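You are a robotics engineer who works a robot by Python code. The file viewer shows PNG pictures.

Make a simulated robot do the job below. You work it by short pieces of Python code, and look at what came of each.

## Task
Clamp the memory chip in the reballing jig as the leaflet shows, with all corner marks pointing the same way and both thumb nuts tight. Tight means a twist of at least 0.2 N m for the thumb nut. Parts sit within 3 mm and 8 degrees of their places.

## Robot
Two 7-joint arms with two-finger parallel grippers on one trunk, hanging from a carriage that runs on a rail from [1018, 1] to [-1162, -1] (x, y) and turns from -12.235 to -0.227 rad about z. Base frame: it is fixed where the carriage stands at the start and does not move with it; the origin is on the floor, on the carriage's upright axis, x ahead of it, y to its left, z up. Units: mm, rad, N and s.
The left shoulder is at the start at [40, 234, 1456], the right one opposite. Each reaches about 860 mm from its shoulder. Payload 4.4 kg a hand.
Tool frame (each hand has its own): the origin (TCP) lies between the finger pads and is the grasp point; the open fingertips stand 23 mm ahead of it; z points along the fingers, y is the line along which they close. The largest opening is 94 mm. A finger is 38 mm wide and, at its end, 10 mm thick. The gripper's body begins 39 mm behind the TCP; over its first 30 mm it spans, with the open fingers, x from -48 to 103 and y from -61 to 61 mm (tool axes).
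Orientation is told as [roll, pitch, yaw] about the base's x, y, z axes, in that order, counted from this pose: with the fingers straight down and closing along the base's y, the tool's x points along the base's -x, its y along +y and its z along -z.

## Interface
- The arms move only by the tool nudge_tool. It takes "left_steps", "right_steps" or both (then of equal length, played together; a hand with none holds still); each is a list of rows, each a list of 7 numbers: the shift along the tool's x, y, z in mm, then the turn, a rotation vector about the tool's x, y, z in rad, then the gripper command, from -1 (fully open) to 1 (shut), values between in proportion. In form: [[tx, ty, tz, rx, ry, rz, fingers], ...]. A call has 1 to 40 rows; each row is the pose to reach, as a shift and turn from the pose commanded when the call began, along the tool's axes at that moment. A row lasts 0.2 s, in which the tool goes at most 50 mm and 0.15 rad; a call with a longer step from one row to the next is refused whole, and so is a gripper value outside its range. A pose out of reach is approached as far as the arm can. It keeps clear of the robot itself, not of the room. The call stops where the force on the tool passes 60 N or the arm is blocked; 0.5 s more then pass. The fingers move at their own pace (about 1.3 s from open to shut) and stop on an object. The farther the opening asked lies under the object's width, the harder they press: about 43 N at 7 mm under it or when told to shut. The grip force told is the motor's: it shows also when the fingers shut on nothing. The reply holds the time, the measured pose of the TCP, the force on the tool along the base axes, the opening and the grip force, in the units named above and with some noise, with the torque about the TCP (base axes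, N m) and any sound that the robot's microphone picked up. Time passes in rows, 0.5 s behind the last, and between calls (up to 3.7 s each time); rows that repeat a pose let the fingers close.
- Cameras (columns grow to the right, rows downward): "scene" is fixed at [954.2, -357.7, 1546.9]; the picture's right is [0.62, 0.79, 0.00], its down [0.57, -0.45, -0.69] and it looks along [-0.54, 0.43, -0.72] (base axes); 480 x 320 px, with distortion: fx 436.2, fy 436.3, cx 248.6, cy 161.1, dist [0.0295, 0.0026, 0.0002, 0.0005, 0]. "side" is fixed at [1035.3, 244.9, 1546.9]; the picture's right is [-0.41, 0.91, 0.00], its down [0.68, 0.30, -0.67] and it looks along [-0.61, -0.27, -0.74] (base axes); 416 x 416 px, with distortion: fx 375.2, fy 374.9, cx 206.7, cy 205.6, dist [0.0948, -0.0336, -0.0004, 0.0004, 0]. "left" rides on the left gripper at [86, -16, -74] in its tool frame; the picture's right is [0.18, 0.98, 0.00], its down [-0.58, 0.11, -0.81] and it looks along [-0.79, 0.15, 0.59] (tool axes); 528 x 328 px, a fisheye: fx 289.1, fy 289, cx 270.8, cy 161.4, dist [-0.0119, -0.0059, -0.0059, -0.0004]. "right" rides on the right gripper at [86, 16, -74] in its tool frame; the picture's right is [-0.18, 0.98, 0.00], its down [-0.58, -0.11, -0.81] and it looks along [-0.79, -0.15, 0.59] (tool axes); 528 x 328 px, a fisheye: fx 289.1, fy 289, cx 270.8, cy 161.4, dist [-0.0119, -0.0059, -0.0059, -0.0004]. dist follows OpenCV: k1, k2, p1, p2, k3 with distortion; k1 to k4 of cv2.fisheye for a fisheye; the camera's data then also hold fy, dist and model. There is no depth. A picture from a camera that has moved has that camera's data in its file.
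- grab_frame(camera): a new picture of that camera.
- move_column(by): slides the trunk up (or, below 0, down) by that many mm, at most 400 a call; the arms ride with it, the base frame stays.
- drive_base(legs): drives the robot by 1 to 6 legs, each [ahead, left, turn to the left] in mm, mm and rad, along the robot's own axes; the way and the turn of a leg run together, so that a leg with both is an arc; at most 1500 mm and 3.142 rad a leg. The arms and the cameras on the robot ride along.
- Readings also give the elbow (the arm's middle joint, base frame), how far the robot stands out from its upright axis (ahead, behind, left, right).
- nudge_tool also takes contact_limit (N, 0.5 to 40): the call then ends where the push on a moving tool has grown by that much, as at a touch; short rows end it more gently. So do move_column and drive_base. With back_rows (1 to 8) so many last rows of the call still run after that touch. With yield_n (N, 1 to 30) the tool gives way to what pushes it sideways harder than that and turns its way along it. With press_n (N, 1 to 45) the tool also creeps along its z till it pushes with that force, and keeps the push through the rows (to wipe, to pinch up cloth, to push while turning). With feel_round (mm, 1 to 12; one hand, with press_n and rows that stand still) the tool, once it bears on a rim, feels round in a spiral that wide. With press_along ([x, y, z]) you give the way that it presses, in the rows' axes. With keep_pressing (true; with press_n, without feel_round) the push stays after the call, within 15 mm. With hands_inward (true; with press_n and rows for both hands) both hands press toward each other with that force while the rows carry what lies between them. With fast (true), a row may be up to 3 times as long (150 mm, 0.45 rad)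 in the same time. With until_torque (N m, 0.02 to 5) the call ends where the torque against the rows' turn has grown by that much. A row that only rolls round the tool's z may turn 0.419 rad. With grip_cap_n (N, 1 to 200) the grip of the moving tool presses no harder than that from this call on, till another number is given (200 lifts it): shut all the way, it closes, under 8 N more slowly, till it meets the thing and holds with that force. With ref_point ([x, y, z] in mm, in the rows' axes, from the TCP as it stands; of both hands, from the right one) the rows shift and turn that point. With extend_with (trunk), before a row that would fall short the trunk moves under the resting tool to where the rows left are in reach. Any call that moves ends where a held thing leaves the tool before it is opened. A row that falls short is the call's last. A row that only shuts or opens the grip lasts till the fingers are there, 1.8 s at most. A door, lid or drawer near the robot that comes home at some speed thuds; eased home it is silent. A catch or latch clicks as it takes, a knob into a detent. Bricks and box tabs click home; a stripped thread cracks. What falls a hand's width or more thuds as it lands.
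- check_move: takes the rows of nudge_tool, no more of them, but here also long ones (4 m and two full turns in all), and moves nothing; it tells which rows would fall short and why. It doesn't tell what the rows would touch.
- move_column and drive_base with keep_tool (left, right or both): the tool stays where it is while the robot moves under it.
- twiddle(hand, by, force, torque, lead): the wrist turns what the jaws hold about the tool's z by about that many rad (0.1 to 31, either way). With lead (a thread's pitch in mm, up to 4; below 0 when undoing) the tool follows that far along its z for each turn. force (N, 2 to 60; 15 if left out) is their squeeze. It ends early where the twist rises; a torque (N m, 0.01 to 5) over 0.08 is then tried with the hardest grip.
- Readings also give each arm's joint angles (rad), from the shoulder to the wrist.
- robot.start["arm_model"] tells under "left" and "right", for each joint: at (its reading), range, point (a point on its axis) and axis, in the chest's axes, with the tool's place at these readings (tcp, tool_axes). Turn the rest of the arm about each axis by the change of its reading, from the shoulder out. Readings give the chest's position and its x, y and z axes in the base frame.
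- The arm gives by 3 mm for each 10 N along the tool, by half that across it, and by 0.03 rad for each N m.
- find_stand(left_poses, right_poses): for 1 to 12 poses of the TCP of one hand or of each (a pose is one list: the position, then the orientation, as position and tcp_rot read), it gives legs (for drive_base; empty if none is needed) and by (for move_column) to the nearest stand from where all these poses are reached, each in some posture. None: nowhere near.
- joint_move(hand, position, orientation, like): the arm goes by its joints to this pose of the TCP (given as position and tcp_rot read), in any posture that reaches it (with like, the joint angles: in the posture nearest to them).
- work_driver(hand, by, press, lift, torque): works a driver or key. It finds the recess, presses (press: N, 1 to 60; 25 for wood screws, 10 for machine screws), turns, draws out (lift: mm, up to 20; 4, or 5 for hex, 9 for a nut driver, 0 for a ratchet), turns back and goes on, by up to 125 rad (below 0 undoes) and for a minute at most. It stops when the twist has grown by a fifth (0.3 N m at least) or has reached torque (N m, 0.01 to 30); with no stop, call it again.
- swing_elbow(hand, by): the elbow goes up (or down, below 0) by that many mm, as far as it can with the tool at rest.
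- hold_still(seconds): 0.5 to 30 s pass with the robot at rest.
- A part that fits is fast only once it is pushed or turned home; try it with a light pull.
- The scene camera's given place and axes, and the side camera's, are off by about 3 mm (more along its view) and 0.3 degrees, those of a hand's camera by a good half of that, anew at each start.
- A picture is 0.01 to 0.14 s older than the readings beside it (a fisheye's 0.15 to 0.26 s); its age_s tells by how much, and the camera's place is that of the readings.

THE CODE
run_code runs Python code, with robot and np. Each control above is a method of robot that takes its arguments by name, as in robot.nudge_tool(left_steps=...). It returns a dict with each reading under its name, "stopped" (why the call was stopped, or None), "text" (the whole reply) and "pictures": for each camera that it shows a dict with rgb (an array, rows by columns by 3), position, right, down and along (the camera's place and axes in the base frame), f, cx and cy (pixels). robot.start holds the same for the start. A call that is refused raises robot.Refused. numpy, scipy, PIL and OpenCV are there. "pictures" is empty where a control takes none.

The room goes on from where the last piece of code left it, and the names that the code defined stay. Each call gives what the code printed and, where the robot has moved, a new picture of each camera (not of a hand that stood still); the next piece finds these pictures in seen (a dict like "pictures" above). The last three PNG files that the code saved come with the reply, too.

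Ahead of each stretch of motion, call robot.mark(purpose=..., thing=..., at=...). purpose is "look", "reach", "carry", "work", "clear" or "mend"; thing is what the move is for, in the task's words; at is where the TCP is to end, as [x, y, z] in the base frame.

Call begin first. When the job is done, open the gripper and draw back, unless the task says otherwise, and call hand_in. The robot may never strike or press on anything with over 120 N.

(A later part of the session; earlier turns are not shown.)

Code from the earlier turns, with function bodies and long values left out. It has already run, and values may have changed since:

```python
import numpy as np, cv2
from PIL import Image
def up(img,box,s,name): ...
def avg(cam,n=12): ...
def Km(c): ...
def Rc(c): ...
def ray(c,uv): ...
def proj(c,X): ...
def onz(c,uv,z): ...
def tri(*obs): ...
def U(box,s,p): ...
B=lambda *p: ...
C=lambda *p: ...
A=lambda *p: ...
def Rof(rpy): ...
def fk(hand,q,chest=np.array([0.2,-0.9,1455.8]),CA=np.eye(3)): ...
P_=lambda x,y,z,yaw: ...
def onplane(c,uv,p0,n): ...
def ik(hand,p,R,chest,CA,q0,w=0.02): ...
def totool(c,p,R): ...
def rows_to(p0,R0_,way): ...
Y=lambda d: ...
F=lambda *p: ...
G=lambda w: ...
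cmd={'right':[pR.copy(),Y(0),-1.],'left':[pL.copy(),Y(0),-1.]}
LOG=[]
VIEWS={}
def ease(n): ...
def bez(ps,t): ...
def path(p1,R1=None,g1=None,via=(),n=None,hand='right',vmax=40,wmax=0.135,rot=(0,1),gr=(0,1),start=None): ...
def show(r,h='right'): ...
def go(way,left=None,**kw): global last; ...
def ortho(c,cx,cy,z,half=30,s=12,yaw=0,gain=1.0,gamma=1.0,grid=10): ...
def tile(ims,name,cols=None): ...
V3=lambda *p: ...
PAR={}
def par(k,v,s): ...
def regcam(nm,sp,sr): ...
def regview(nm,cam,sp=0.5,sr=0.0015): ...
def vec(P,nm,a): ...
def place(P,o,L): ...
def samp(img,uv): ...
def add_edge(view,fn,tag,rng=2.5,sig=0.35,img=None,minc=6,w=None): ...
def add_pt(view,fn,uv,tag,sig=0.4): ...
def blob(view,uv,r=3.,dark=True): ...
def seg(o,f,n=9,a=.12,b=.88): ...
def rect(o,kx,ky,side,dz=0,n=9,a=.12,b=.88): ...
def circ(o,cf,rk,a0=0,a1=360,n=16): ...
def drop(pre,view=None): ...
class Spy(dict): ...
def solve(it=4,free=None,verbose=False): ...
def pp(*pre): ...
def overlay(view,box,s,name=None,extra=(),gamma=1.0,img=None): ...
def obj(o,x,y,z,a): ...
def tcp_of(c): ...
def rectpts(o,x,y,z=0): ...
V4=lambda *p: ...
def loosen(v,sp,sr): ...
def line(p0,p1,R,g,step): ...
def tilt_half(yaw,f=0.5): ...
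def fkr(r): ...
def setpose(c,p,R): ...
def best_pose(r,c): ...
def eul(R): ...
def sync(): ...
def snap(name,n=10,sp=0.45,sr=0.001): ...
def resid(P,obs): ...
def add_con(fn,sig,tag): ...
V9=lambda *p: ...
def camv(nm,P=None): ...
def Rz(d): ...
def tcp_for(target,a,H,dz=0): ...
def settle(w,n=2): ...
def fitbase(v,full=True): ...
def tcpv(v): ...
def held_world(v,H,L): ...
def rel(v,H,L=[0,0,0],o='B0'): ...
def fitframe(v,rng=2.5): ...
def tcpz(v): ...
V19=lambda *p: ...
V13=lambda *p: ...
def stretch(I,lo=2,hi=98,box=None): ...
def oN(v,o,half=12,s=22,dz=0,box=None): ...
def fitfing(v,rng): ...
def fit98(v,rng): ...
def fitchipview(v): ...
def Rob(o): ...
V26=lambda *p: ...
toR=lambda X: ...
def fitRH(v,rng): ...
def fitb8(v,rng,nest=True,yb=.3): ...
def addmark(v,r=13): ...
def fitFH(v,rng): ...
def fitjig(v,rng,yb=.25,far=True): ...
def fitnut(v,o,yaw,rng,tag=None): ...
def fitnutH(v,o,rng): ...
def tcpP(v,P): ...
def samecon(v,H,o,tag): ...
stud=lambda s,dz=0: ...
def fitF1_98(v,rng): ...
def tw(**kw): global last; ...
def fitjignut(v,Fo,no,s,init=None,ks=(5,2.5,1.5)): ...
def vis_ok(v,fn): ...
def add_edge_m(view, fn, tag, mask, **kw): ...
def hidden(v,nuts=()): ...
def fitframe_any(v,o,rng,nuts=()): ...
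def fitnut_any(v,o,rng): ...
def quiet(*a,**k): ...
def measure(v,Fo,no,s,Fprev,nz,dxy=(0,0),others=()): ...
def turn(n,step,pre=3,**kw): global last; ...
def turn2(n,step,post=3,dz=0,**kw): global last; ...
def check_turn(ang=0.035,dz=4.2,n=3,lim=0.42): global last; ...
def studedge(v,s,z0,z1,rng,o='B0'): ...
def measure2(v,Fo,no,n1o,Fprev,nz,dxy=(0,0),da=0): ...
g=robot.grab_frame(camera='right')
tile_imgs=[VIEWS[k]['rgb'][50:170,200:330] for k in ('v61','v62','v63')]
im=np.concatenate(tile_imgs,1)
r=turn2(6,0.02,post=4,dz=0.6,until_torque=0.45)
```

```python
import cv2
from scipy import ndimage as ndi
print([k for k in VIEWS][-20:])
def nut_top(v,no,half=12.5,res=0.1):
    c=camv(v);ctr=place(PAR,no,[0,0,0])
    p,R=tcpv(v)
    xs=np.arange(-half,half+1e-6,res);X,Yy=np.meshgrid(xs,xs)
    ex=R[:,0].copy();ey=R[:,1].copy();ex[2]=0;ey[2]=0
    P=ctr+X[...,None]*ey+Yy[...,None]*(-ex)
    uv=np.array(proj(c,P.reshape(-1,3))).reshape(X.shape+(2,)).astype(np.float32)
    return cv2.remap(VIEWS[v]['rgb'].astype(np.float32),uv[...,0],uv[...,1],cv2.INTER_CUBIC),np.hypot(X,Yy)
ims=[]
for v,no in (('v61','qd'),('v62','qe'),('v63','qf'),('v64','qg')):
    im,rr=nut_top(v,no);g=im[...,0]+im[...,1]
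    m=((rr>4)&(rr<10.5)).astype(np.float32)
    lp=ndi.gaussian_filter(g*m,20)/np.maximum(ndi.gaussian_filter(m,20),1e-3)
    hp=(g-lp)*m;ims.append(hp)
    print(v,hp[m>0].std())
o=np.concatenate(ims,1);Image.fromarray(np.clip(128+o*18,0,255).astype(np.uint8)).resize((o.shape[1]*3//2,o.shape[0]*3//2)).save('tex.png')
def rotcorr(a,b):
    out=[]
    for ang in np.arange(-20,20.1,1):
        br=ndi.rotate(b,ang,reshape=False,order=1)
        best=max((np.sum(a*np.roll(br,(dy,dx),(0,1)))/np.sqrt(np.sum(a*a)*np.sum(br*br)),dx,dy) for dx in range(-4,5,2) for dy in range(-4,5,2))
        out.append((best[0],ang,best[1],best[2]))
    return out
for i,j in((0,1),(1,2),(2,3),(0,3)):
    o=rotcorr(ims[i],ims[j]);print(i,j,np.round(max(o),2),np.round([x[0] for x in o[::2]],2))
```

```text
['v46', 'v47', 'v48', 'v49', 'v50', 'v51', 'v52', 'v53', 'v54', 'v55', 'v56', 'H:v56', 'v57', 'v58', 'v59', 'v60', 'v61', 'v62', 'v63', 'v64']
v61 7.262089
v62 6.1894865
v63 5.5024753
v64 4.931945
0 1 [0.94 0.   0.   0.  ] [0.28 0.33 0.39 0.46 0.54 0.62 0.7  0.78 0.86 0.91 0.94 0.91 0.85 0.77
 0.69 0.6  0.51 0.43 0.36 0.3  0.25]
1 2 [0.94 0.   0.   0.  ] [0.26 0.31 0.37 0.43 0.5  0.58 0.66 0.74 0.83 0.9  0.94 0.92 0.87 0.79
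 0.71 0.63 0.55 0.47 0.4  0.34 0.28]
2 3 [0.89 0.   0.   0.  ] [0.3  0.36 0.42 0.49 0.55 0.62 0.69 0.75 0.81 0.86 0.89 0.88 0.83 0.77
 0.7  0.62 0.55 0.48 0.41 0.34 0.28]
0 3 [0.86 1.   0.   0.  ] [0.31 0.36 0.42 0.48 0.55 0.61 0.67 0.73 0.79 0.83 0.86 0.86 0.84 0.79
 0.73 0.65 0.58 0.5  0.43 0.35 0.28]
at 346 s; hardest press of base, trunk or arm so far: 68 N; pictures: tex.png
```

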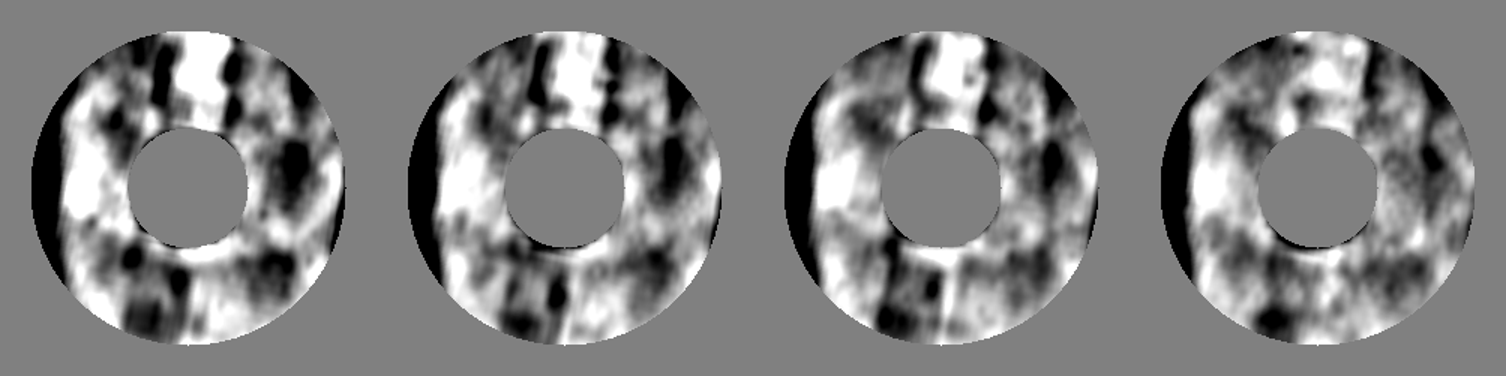

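```python
Ms=[]
for k in range(5):
    r=robot.hold_still(seconds=0.5);last=r;LOG.append(r);Ms.append(r['right_moment']);print(r['clock'],r['right_position'],r['right_moment'],r['right_mean force'],r['left_moment'])
print(np.mean(Ms,0),np.std(Ms,0))
print(r['text'])
```

```text
346.9 [550.3, -64.3, 859.8] [-0.01, 0.11, 0.21] [-2.35, -0.77, 11.08] [-0.02, 0.02, 0.02]
347.4 [550.3, -64.2, 859.8] [0.0, 0.21, 0.13] [-1.93, -0.43, 11.07] [0.02, 0.01, -0.01]
347.9 [550.3, -64.2, 859.8] [0.02, 0.14, 0.17] [-2.63, -0.76, 11.18] [0.01, 0.02, -0.04]
348.4 [550.3, -64.2, 859.8] [0.06, 0.03, 0.15] [-1.83, -0.97, 11.04] [0.0, -0.02, -0.01]
349.0 [550.3, -64.2, 859.8] [0.01, 0.15, 0.14] [-2.02, -0.62, 10.82] [0.0, -0.01, -0.02]
[0.016 0.128 0.16 ] [0.02416609 0.05878775 0.02828427]
clock: 349.0
left_position: [887.7, 270.7, 1141.8]
left_tcp_rot: [0.003, -0.385, -0.007]
left_wrist_force: [0.1, -0.7, -0.6]
left_mean force: [-0.12, -0.14, -0.1]
left_moment: [0.0, -0.01, -0.02]
left_finger_gap: 94.2
left_grip_force: 0.0
left_joint angles: [0.534, 0.105, -0.009, 1.578, 0.103, -1.724, 0.007]
left_elbow: [530.8, 272.8, 1150.6]
right_position: [550.3, -64.2, 859.8]
right_tcp_rot: [0.0, 0.001, -1.152]
right_wrist_force: [-1.2, -1.1, 9.7]
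right_mean force: [-2.02, -0.62, 10.82]
right_moment: [0.01, 0.15, 0.14]
right_finger_gap: 24.2
right_grip_force: 43.1
right_joint angles: [-0.192, 0.005, -0.508, 1.653, -0.089, -1.482, 1.656]
right_elbow: [268.4, -220.4, 1084.1]
trunk travel left (down, up): [-592.0, 178.0]
robot x, y, heading: [274.7, 0.8, -0.002]
stands out: [640.0, 94.0, 334.0, 301.0]
chest position: [273.4, -0.9, 1456.8]
chest axes: [[1.0, -0.004, 0.0], [0.004, 1.0, -0.0002], [0.0, 0.0002, 1.0]]
hardest press of base, trunk or arm so far: 68 N
stops so far: 1
at 349 s; hardest press of base, trunk or arm so far: 68 N; pictures: scene, side
```

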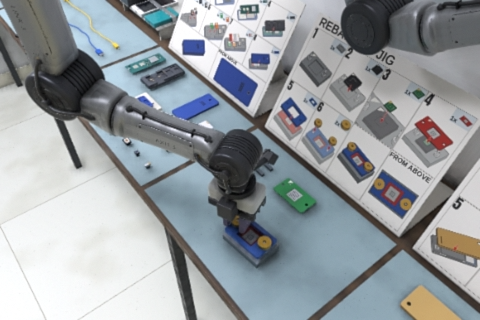

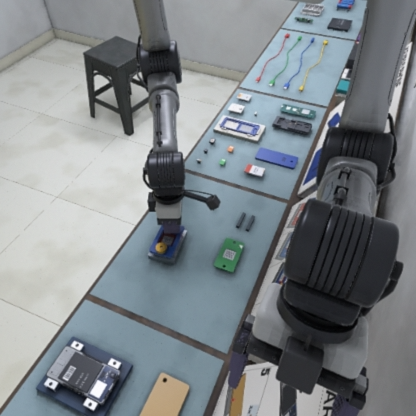

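```python
robot.mark(purpose='work',thing='second thumb nut',at=[549.5,-64.2,860.5])
r=turn2(4,0.025,post=0,dz=0,until_torque=0.45)
v=snap('v65')
measure2('v65','Gh','qh','wh','Gg',847.2,(0,0))
im,rr=nut_top('v65','qh');g=im[...,0]+im[...,1]
m=((rr>4)&(rr<10.5)).astype(np.float32)
lp=ndi.gaussian_filter(g*m,20)/np.maximum(ndi.gaussian_filter(m,20),1e-3)
ims.append((g-lp)*m)
o=np.concatenate([ims[0],ims[2],ims[3],ims[4]],1);Image.fromarray(np.clip(128+o*18,0,255).astype(np.uint8)).resize((o.shape[1]*3//2,o.shape[0]*3//2)).save('tex.png')
```

```text
stopped: None | t 350.4 | pos [550.3, -64.0, 859.3] rot deg [ -0.23  -0.29 -71.33] | F [-2.0, -2.4, 11.9] M [-0.05, -0.05, 0.28] | gap 24.1 grip 42.5
   q [-0.204, -0.021, -0.48, 1.649, -0.117, -1.48, 1.719] elbow [265.2, -213.0, 1084.2] chest [273.4, -1.2, 1456.8]
   > right joints allow a turn about the tool's z of: [0.524, -6.283]
   > hardest press of base, trunk or arm so far: 68 N
   > stops so far: 1
pose [549.16 -63.6  860.12] [ -0.19  -0.33 -71.33]
rms 0.275 n 598 | rms 0.262 n 598 | rms 0.261 n 598 | 
Ghx=584.31(0.49) Ghy=-60.63(0.49) Ghz=834.28(0.10) Gha=5.39(0.25) qhx=548.98(0.48) qhy=-63.75(0.58) qhz=846.98(0.41) qha=-0.00(0.01)
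tcp [549.19 -63.61 861.06] [ -0.17  -0.35 -71.33] nut top in tool [ 0.02 -0.2  14.09] gap under nut -0.35 tips over frame 3.43
at 350 s; hardest press of base, trunk or arm so far: 68 N; pictures: scene, right, side, tex.png
```

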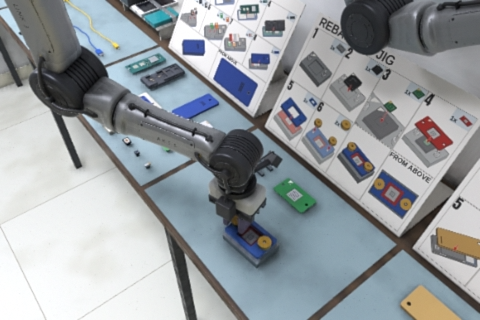

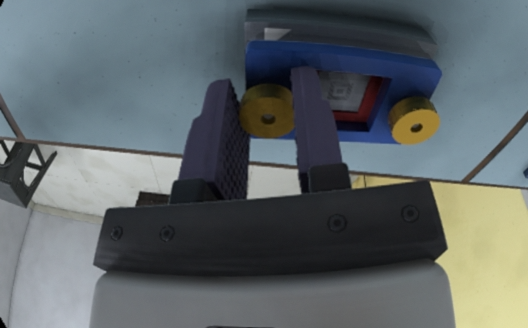

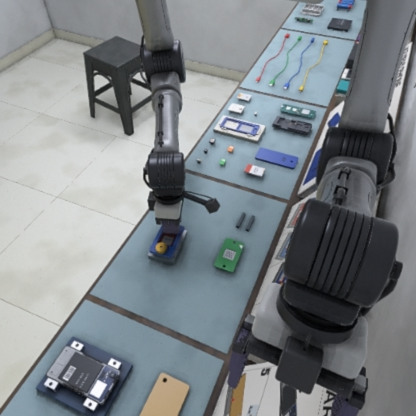

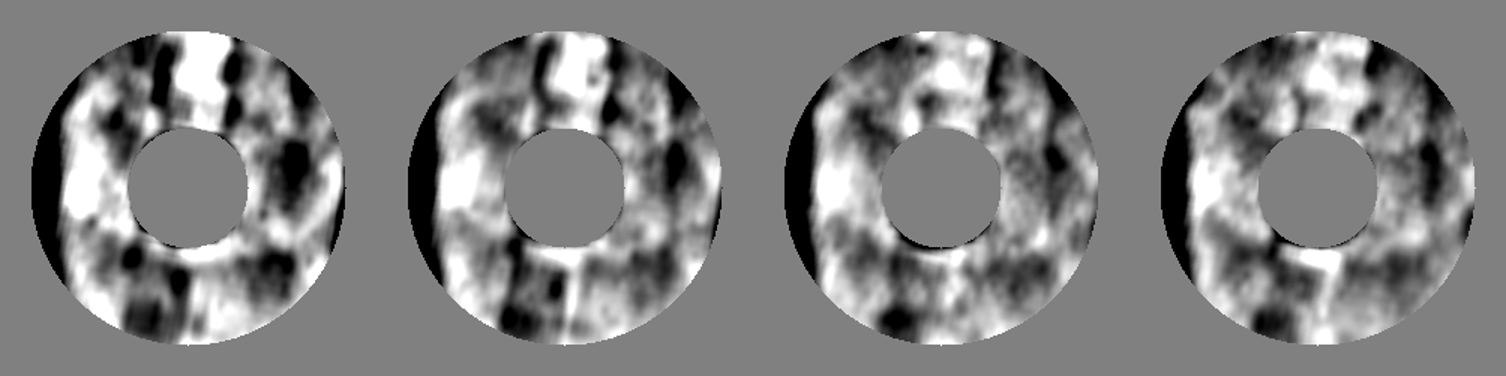

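```python
pv,Rv=tcpv('v65')
nut=place(PAR,'qh',[0,0,0])
goal=np.array([580.9,-54.05])+PAR['S']*np.array([-np.cos(np.radians(7.9)),-np.sin(np.radians(7.9))])
d=goal-nut[:2];print('shift',d,'cmd',cmd['right'][0],eul(cmd['right'][1]))
p0=cmd['right'][0].copy();y0=eul(cmd['right'][1])[2]
p1=np.array([p0[0]+0.5,p0[1],861.0]);p2=p1+[d[0],d[1],0]
y1=-71.4;y2=y1+2.3
robot.mark(purpose='carry',thing='reballing jig',at=[float(x) for x in p2])
w=[((p0+p1)/2,Y((y0+y1)/2),1.),(p1,Y(y1),1.)]+[(p1+(p2-p1)*t,Y(y1+(y2-y1)*t),1.) for t in (0.2,0.5,0.8,1.0)]
r=go(settle(w,1))
v=snap('v66')
measure2('v66','Gi','qi','wi','Gh',847.2,(-3.4,6.3),2.2)
```

```text
shift [-3.67423057  4.76240403] cmd [547.96369332 -63.07501803 857.4       ] [  0.     0.   -72.19]
stopped: None | t 351.8 | pos [545.2, -60.3, 860.4] rot deg [ -0.17  -0.29 -69.44] | F [3.7, -3.5, -0.4] M [-0.08, 0.01, -0.11] | gap 24.0 grip 43.0
   q [-0.206, -0.017, -0.494, 1.651, -0.115, -1.48, 1.7] elbow [263.2, -212.8, 1083.7] chest [273.8, -1.3, 1456.8]
   > right joints allow a turn about the tool's z of: [0.524, -6.283]
   > hardest press of base, trunk or arm so far: 68 N
   > stops so far: 1
rms 0.274 n 610 | rms 0.261 n 610 | rms 0.262 n 610 | 
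Gix=580.28(0.49) Giy=-57.01(0.49) Giz=834.32(0.10) Gia=7.53(0.25) qix=545.14(0.48) qiy=-61.48(0.58) qiz=846.95(0.41) qia=-0.00(0.01)
tcp [545.19 -60.9  861.19] [ -0.14  -0.31 -69.42] nut top in tool [-0.45 -0.22 14.24] gap under nut -0.38 tips over frame 3.56
at 352 s; hardest press of base, trunk or arm so far: 68 N; pictures: scene, side
```

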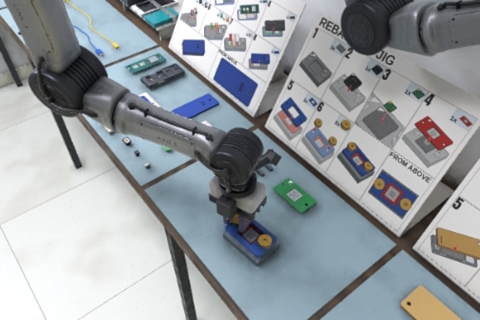

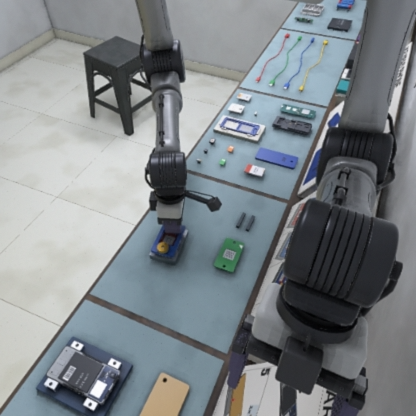

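```python
p0,R0,_=cmd['right']
pe=np.array([525.,-60.,985.])
robot.mark(purpose='clear',thing='second thumb nut',at=[float(x) for x in pe])
w=[(p0,R0,G(38))]
w+=path(pe,R0,-1.,via=[p0+[0,0,70]],vmax=28,gr=(0.3,1),start=(p0,R0,G(38)))
r=go(settle(w,3))
v=snap('v67')
im=VIEWS['v67']['rgb'];Image.fromarray(np.clip(im,0,255).astype(np.uint8)).resize((1584,984),Image.BICUBIC).save('fin_r.png')
cs,_=avg('scene',10);cd,_=avg('side',10)
a=Image.fromarray(np.clip(cs['rgb'],0,255).astype(np.uint8)).crop((205,200,305,290)).resize((900,810),Image.BICUBIC)
b=Image.fromarray(np.clip(cd['rgb'],0,255).astype(np.uint8)).crop((125,200,215,290)).resize((810,810),Image.BICUBIC)
I=Image.new('RGB',(1710,810));I.paste(a,(0,0));I.paste(b,(900,0));I.save('fin_s.png')
Image.fromarray(np.clip(cs['rgb'],0,255).astype(np.uint8)).crop((260,60,480,250)).resize((1320,1140),Image.BICUBIC).save('fin_l.png')
```

```text
stopped: None | t 355.2 | pos [524.4, -61.3, 983.5] rot deg [ 6.000e-02  0.000e+00 -6.887e+01] | F [-1.1, -0.2, 0.2] M [0.03, -0.03, 0.0] | gap 93.6 grip 0.0
   q [-0.271, -0.024, -0.532, 2.068, -0.162, -1.84, 1.667] elbow [237.8, -208.6, 1089.3] chest [273.9, 0.6, 1455.6]
   > right joints allow a turn about the tool's z of: [0.524, -6.283]
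   > hardest press of base, trunk or arm so far: 68 N
   > stops so far: 1
at 355 s; hardest press of base, trunk or arm so far: 68 N; pictures: scene, right, side, fin_r.png, fin_s.png, fin_l.png
```

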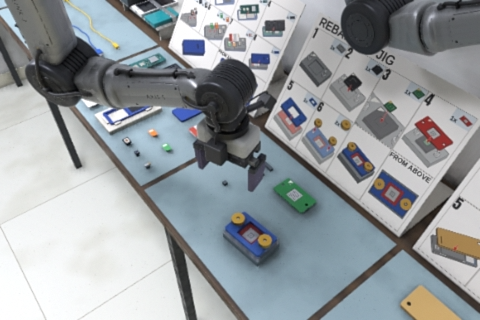

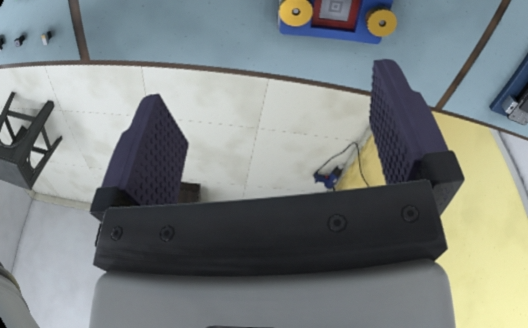

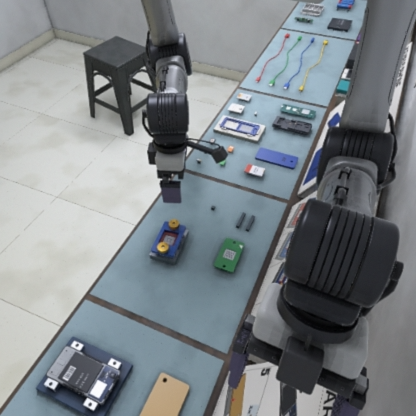

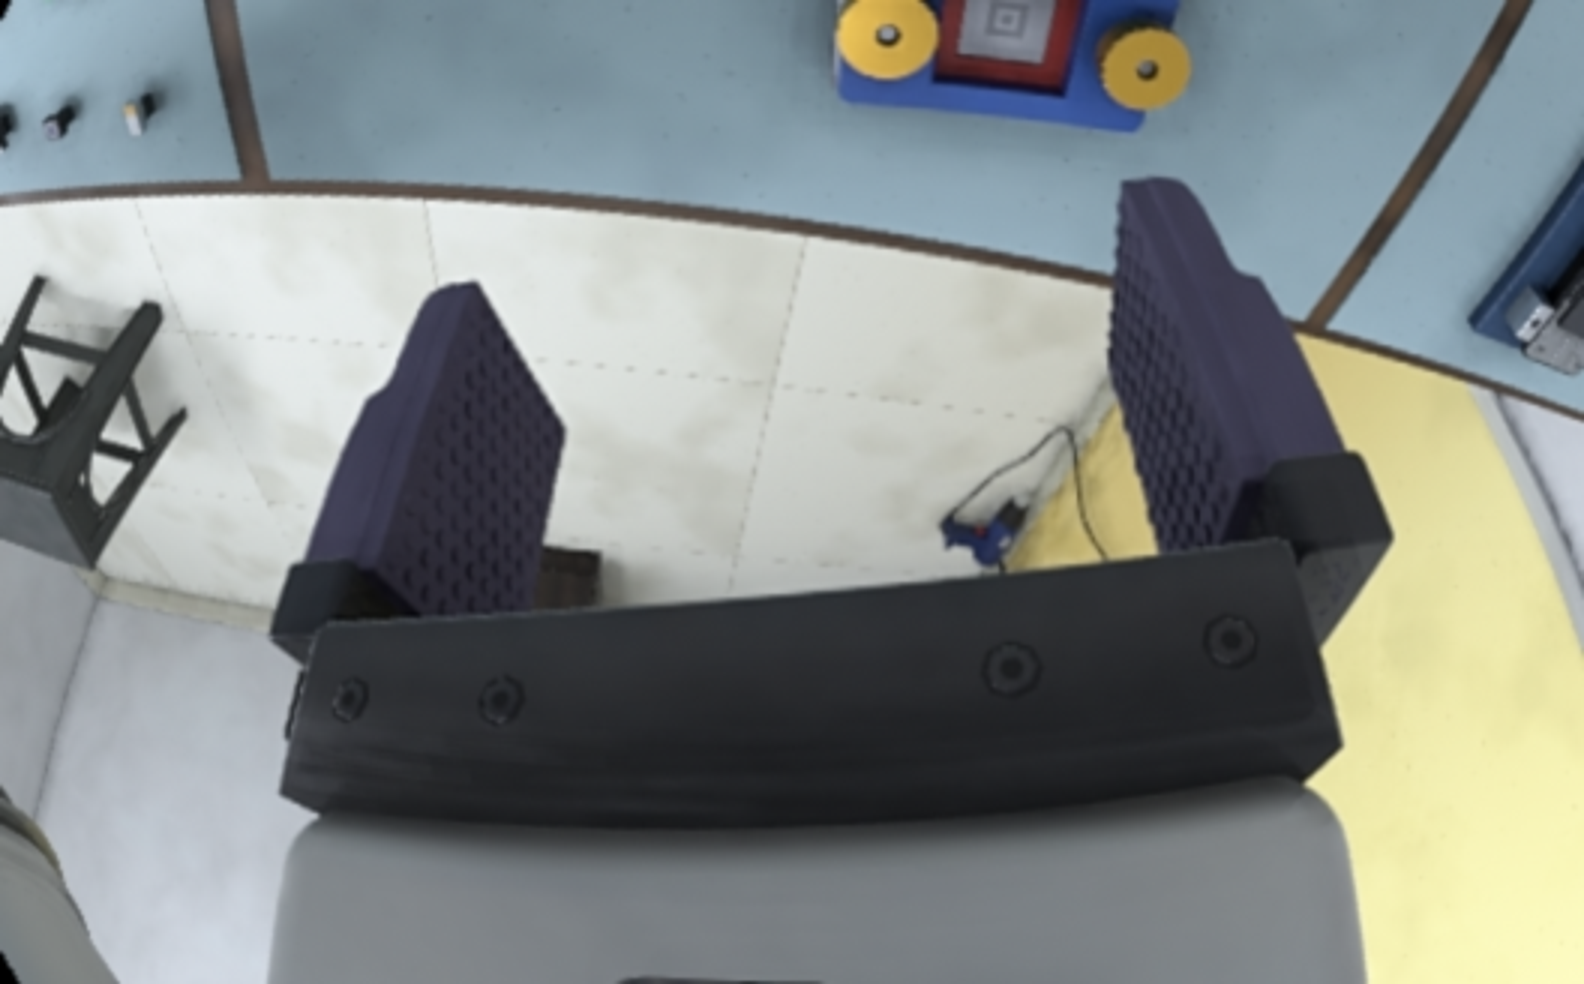

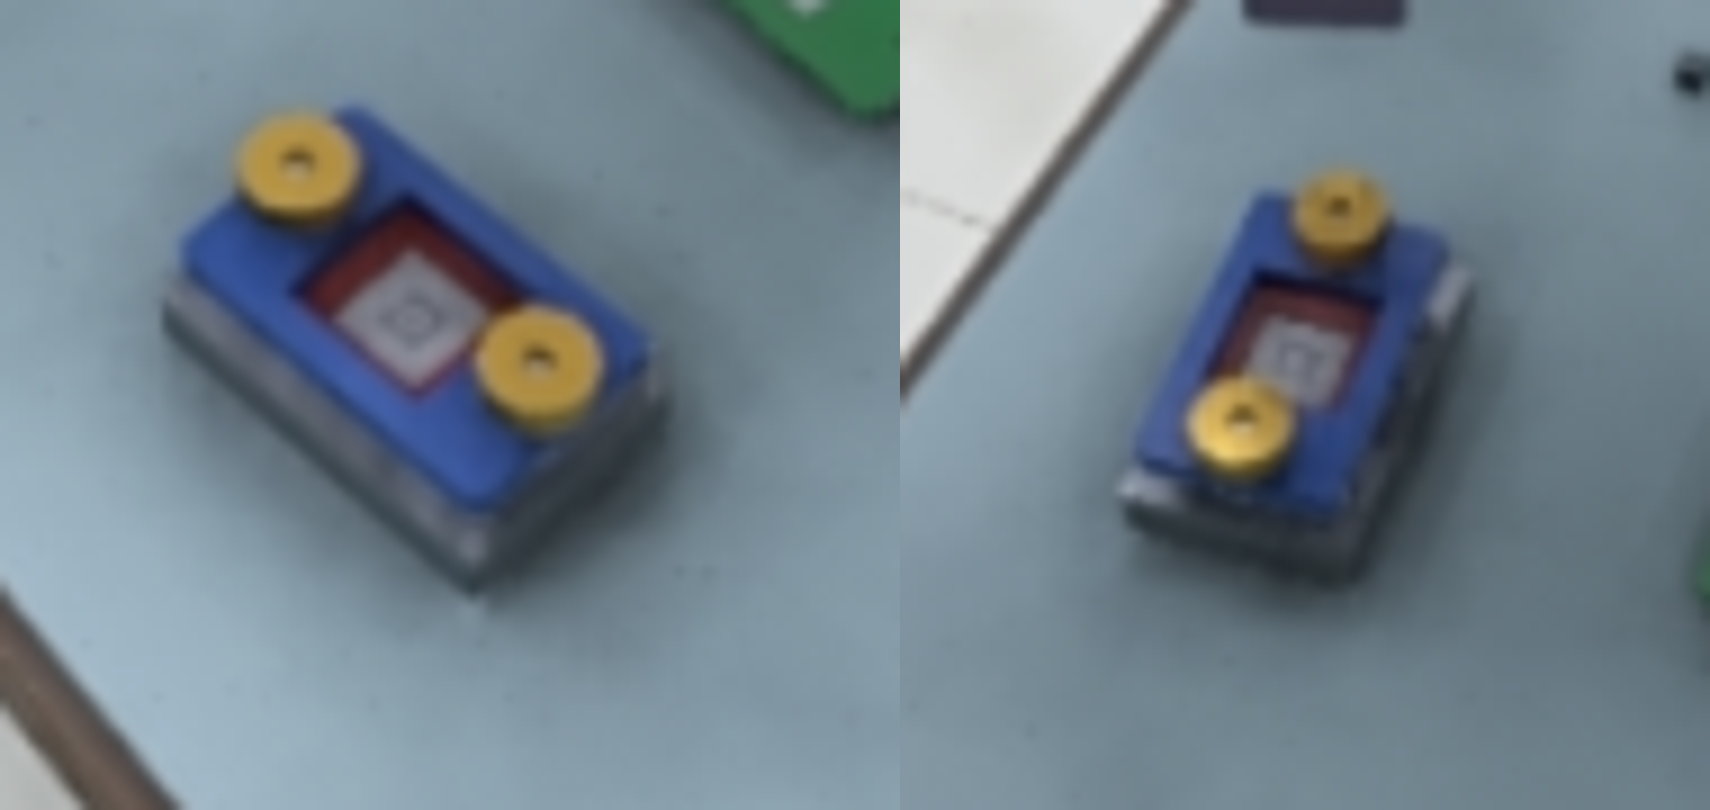

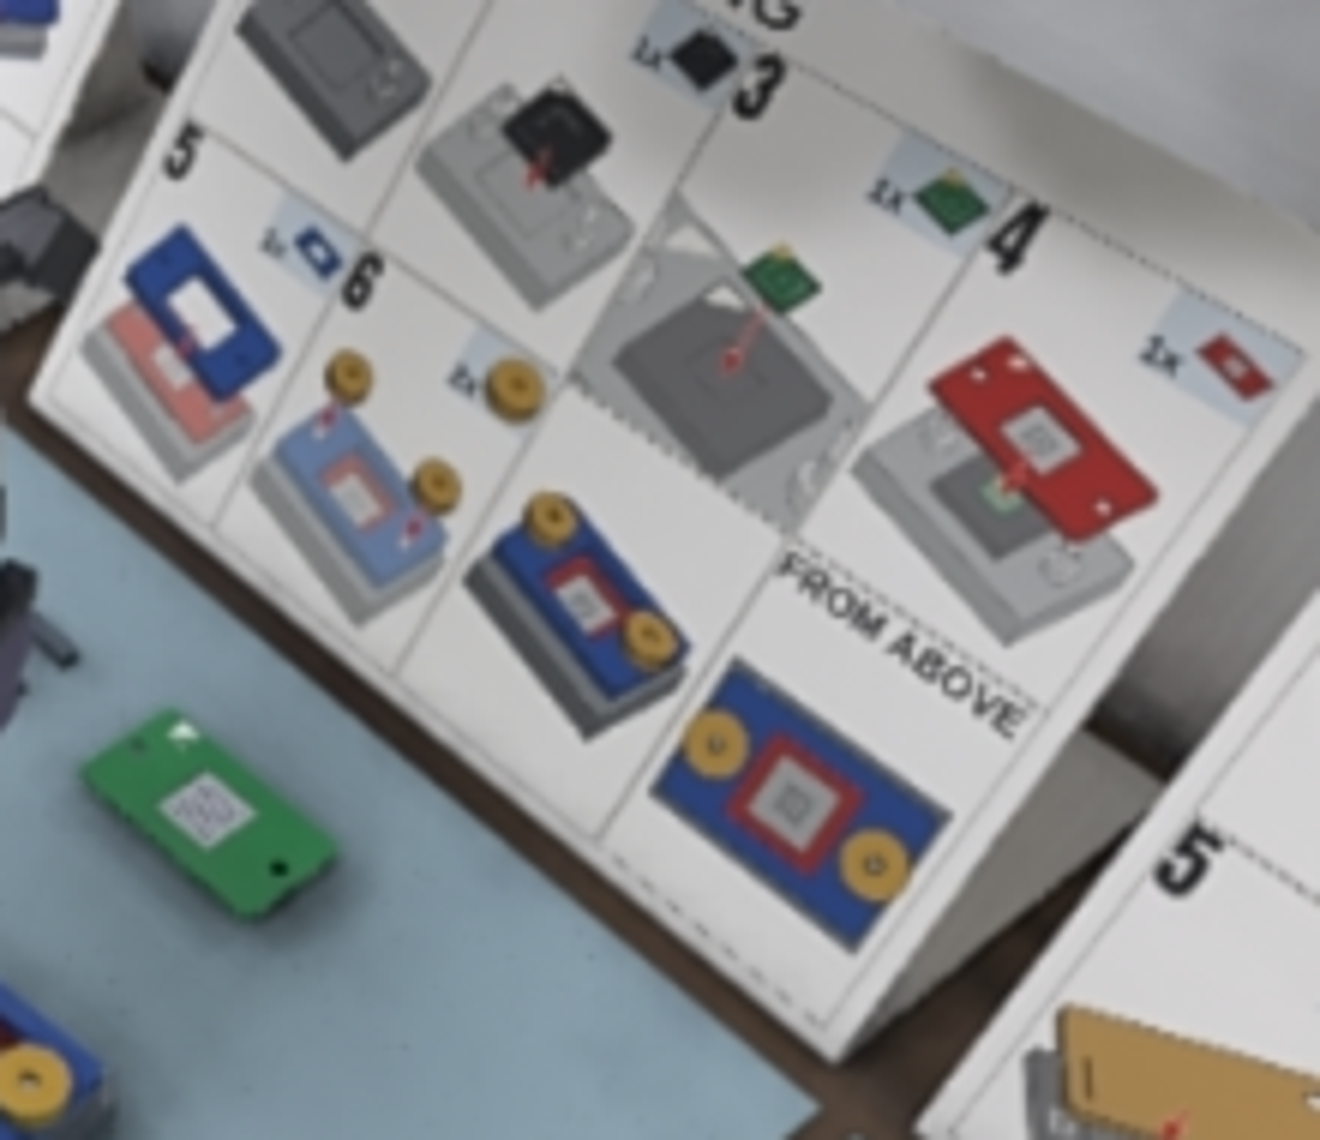

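```python
s0=robot.start['pictures']
a=np.concatenate([s0['scene']['rgb'],np.clip(cs['rgb'],0,255).astype(np.uint8)],1)
Image.fromarray(a).resize((a.shape[1]*2,a.shape[0]*2),Image.BICUBIC).save('c_scene.png')
b=np.concatenate([s0['side']['rgb'],np.clip(cd['rgb'],0,255).astype(np.uint8)],1)
Image.fromarray(b).resize((b.shape[1]*2,b.shape[0]*2),Image.BICUBIC).save('c_side.png')
```

```text
at 355 s; hardest press of base, trunk or arm so far: 68 N; pictures: c_scene.png, c_side.png
```

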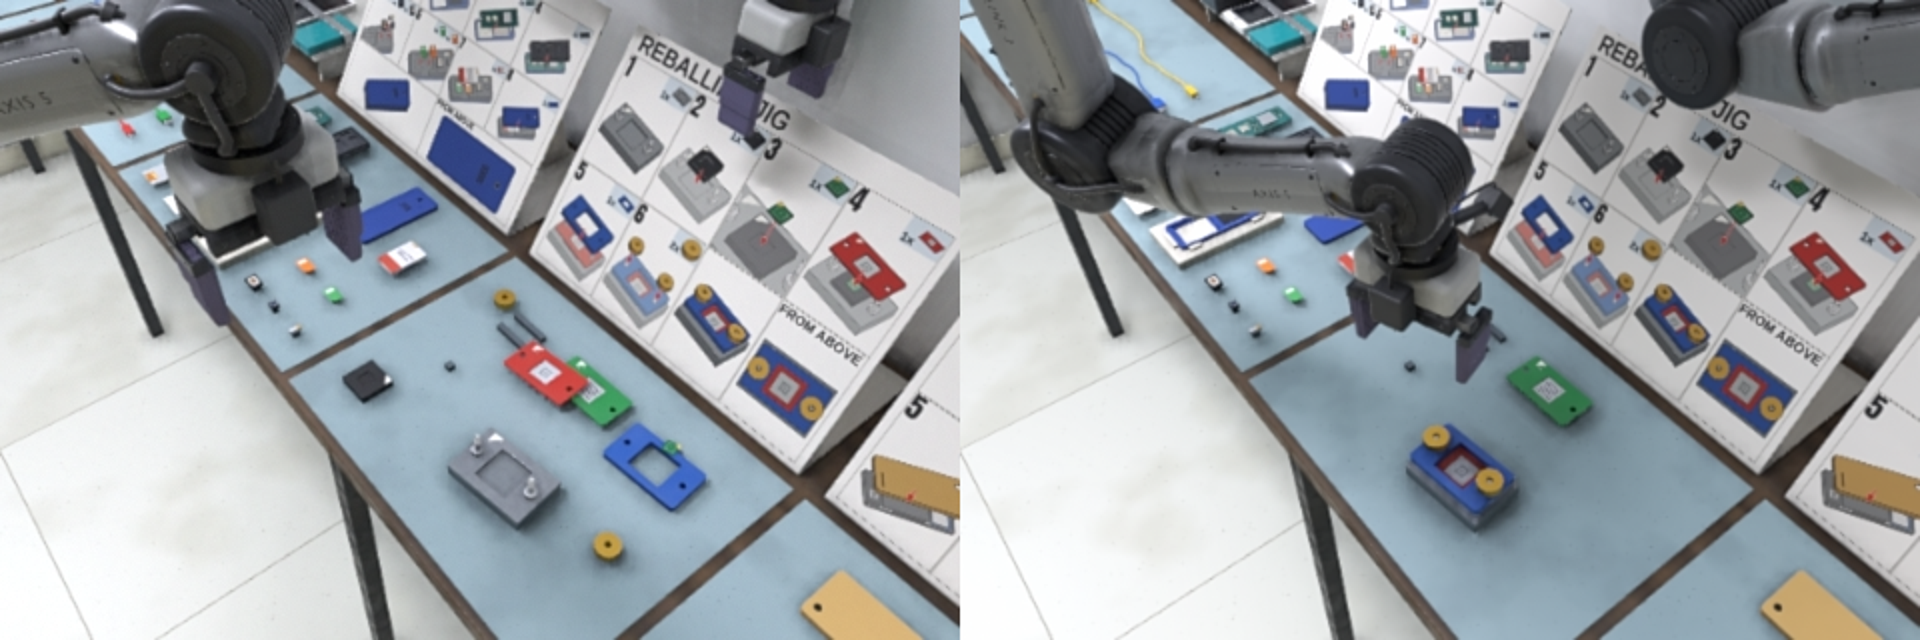

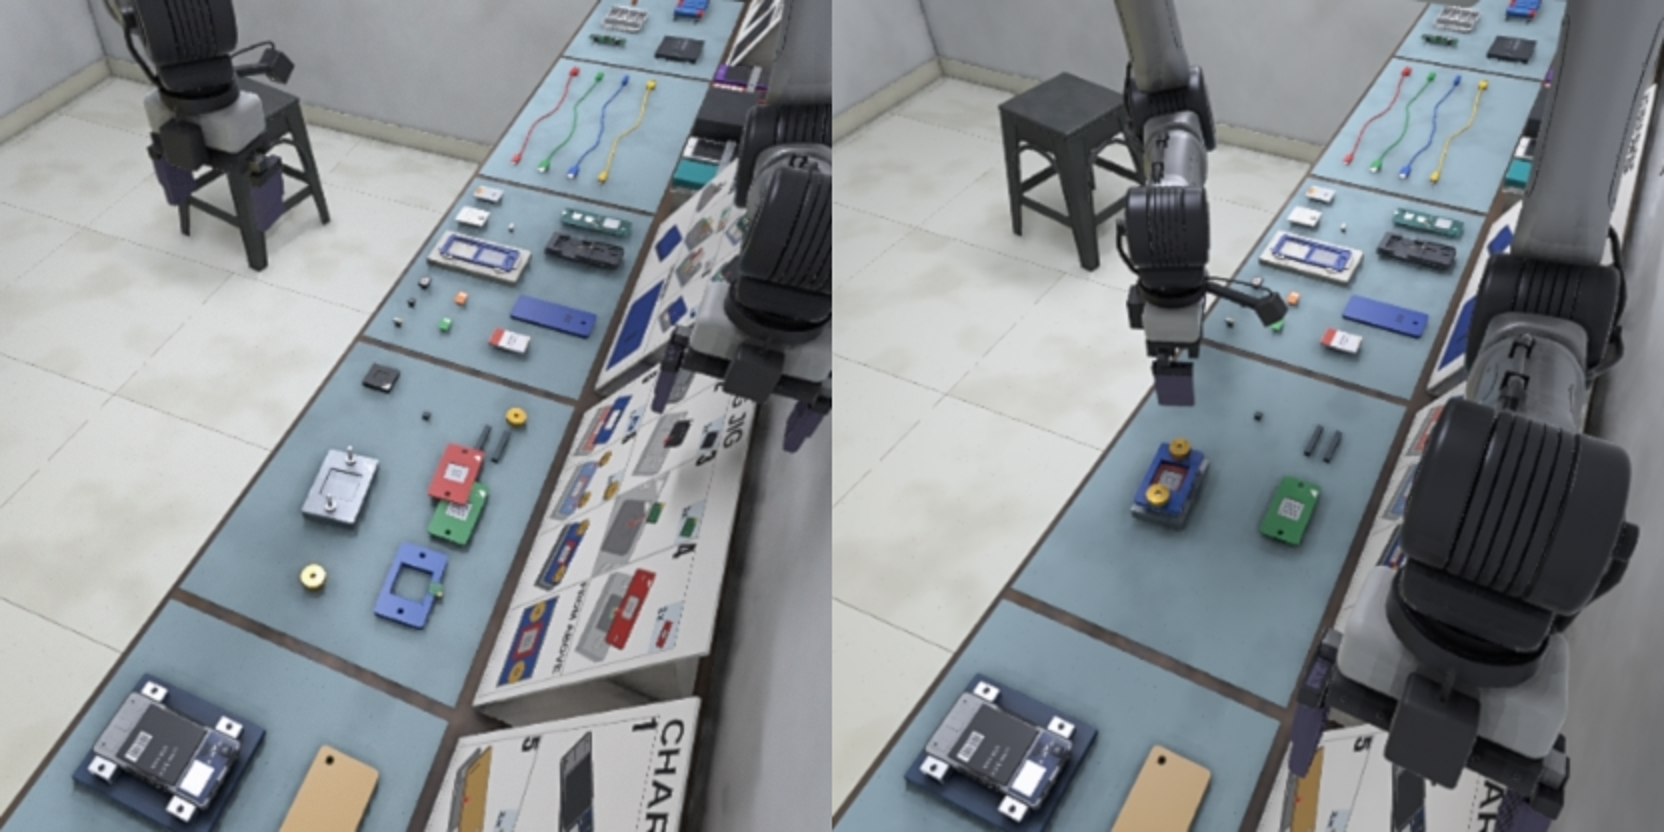

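Request:
hand_in()

```text
Handed in.
```

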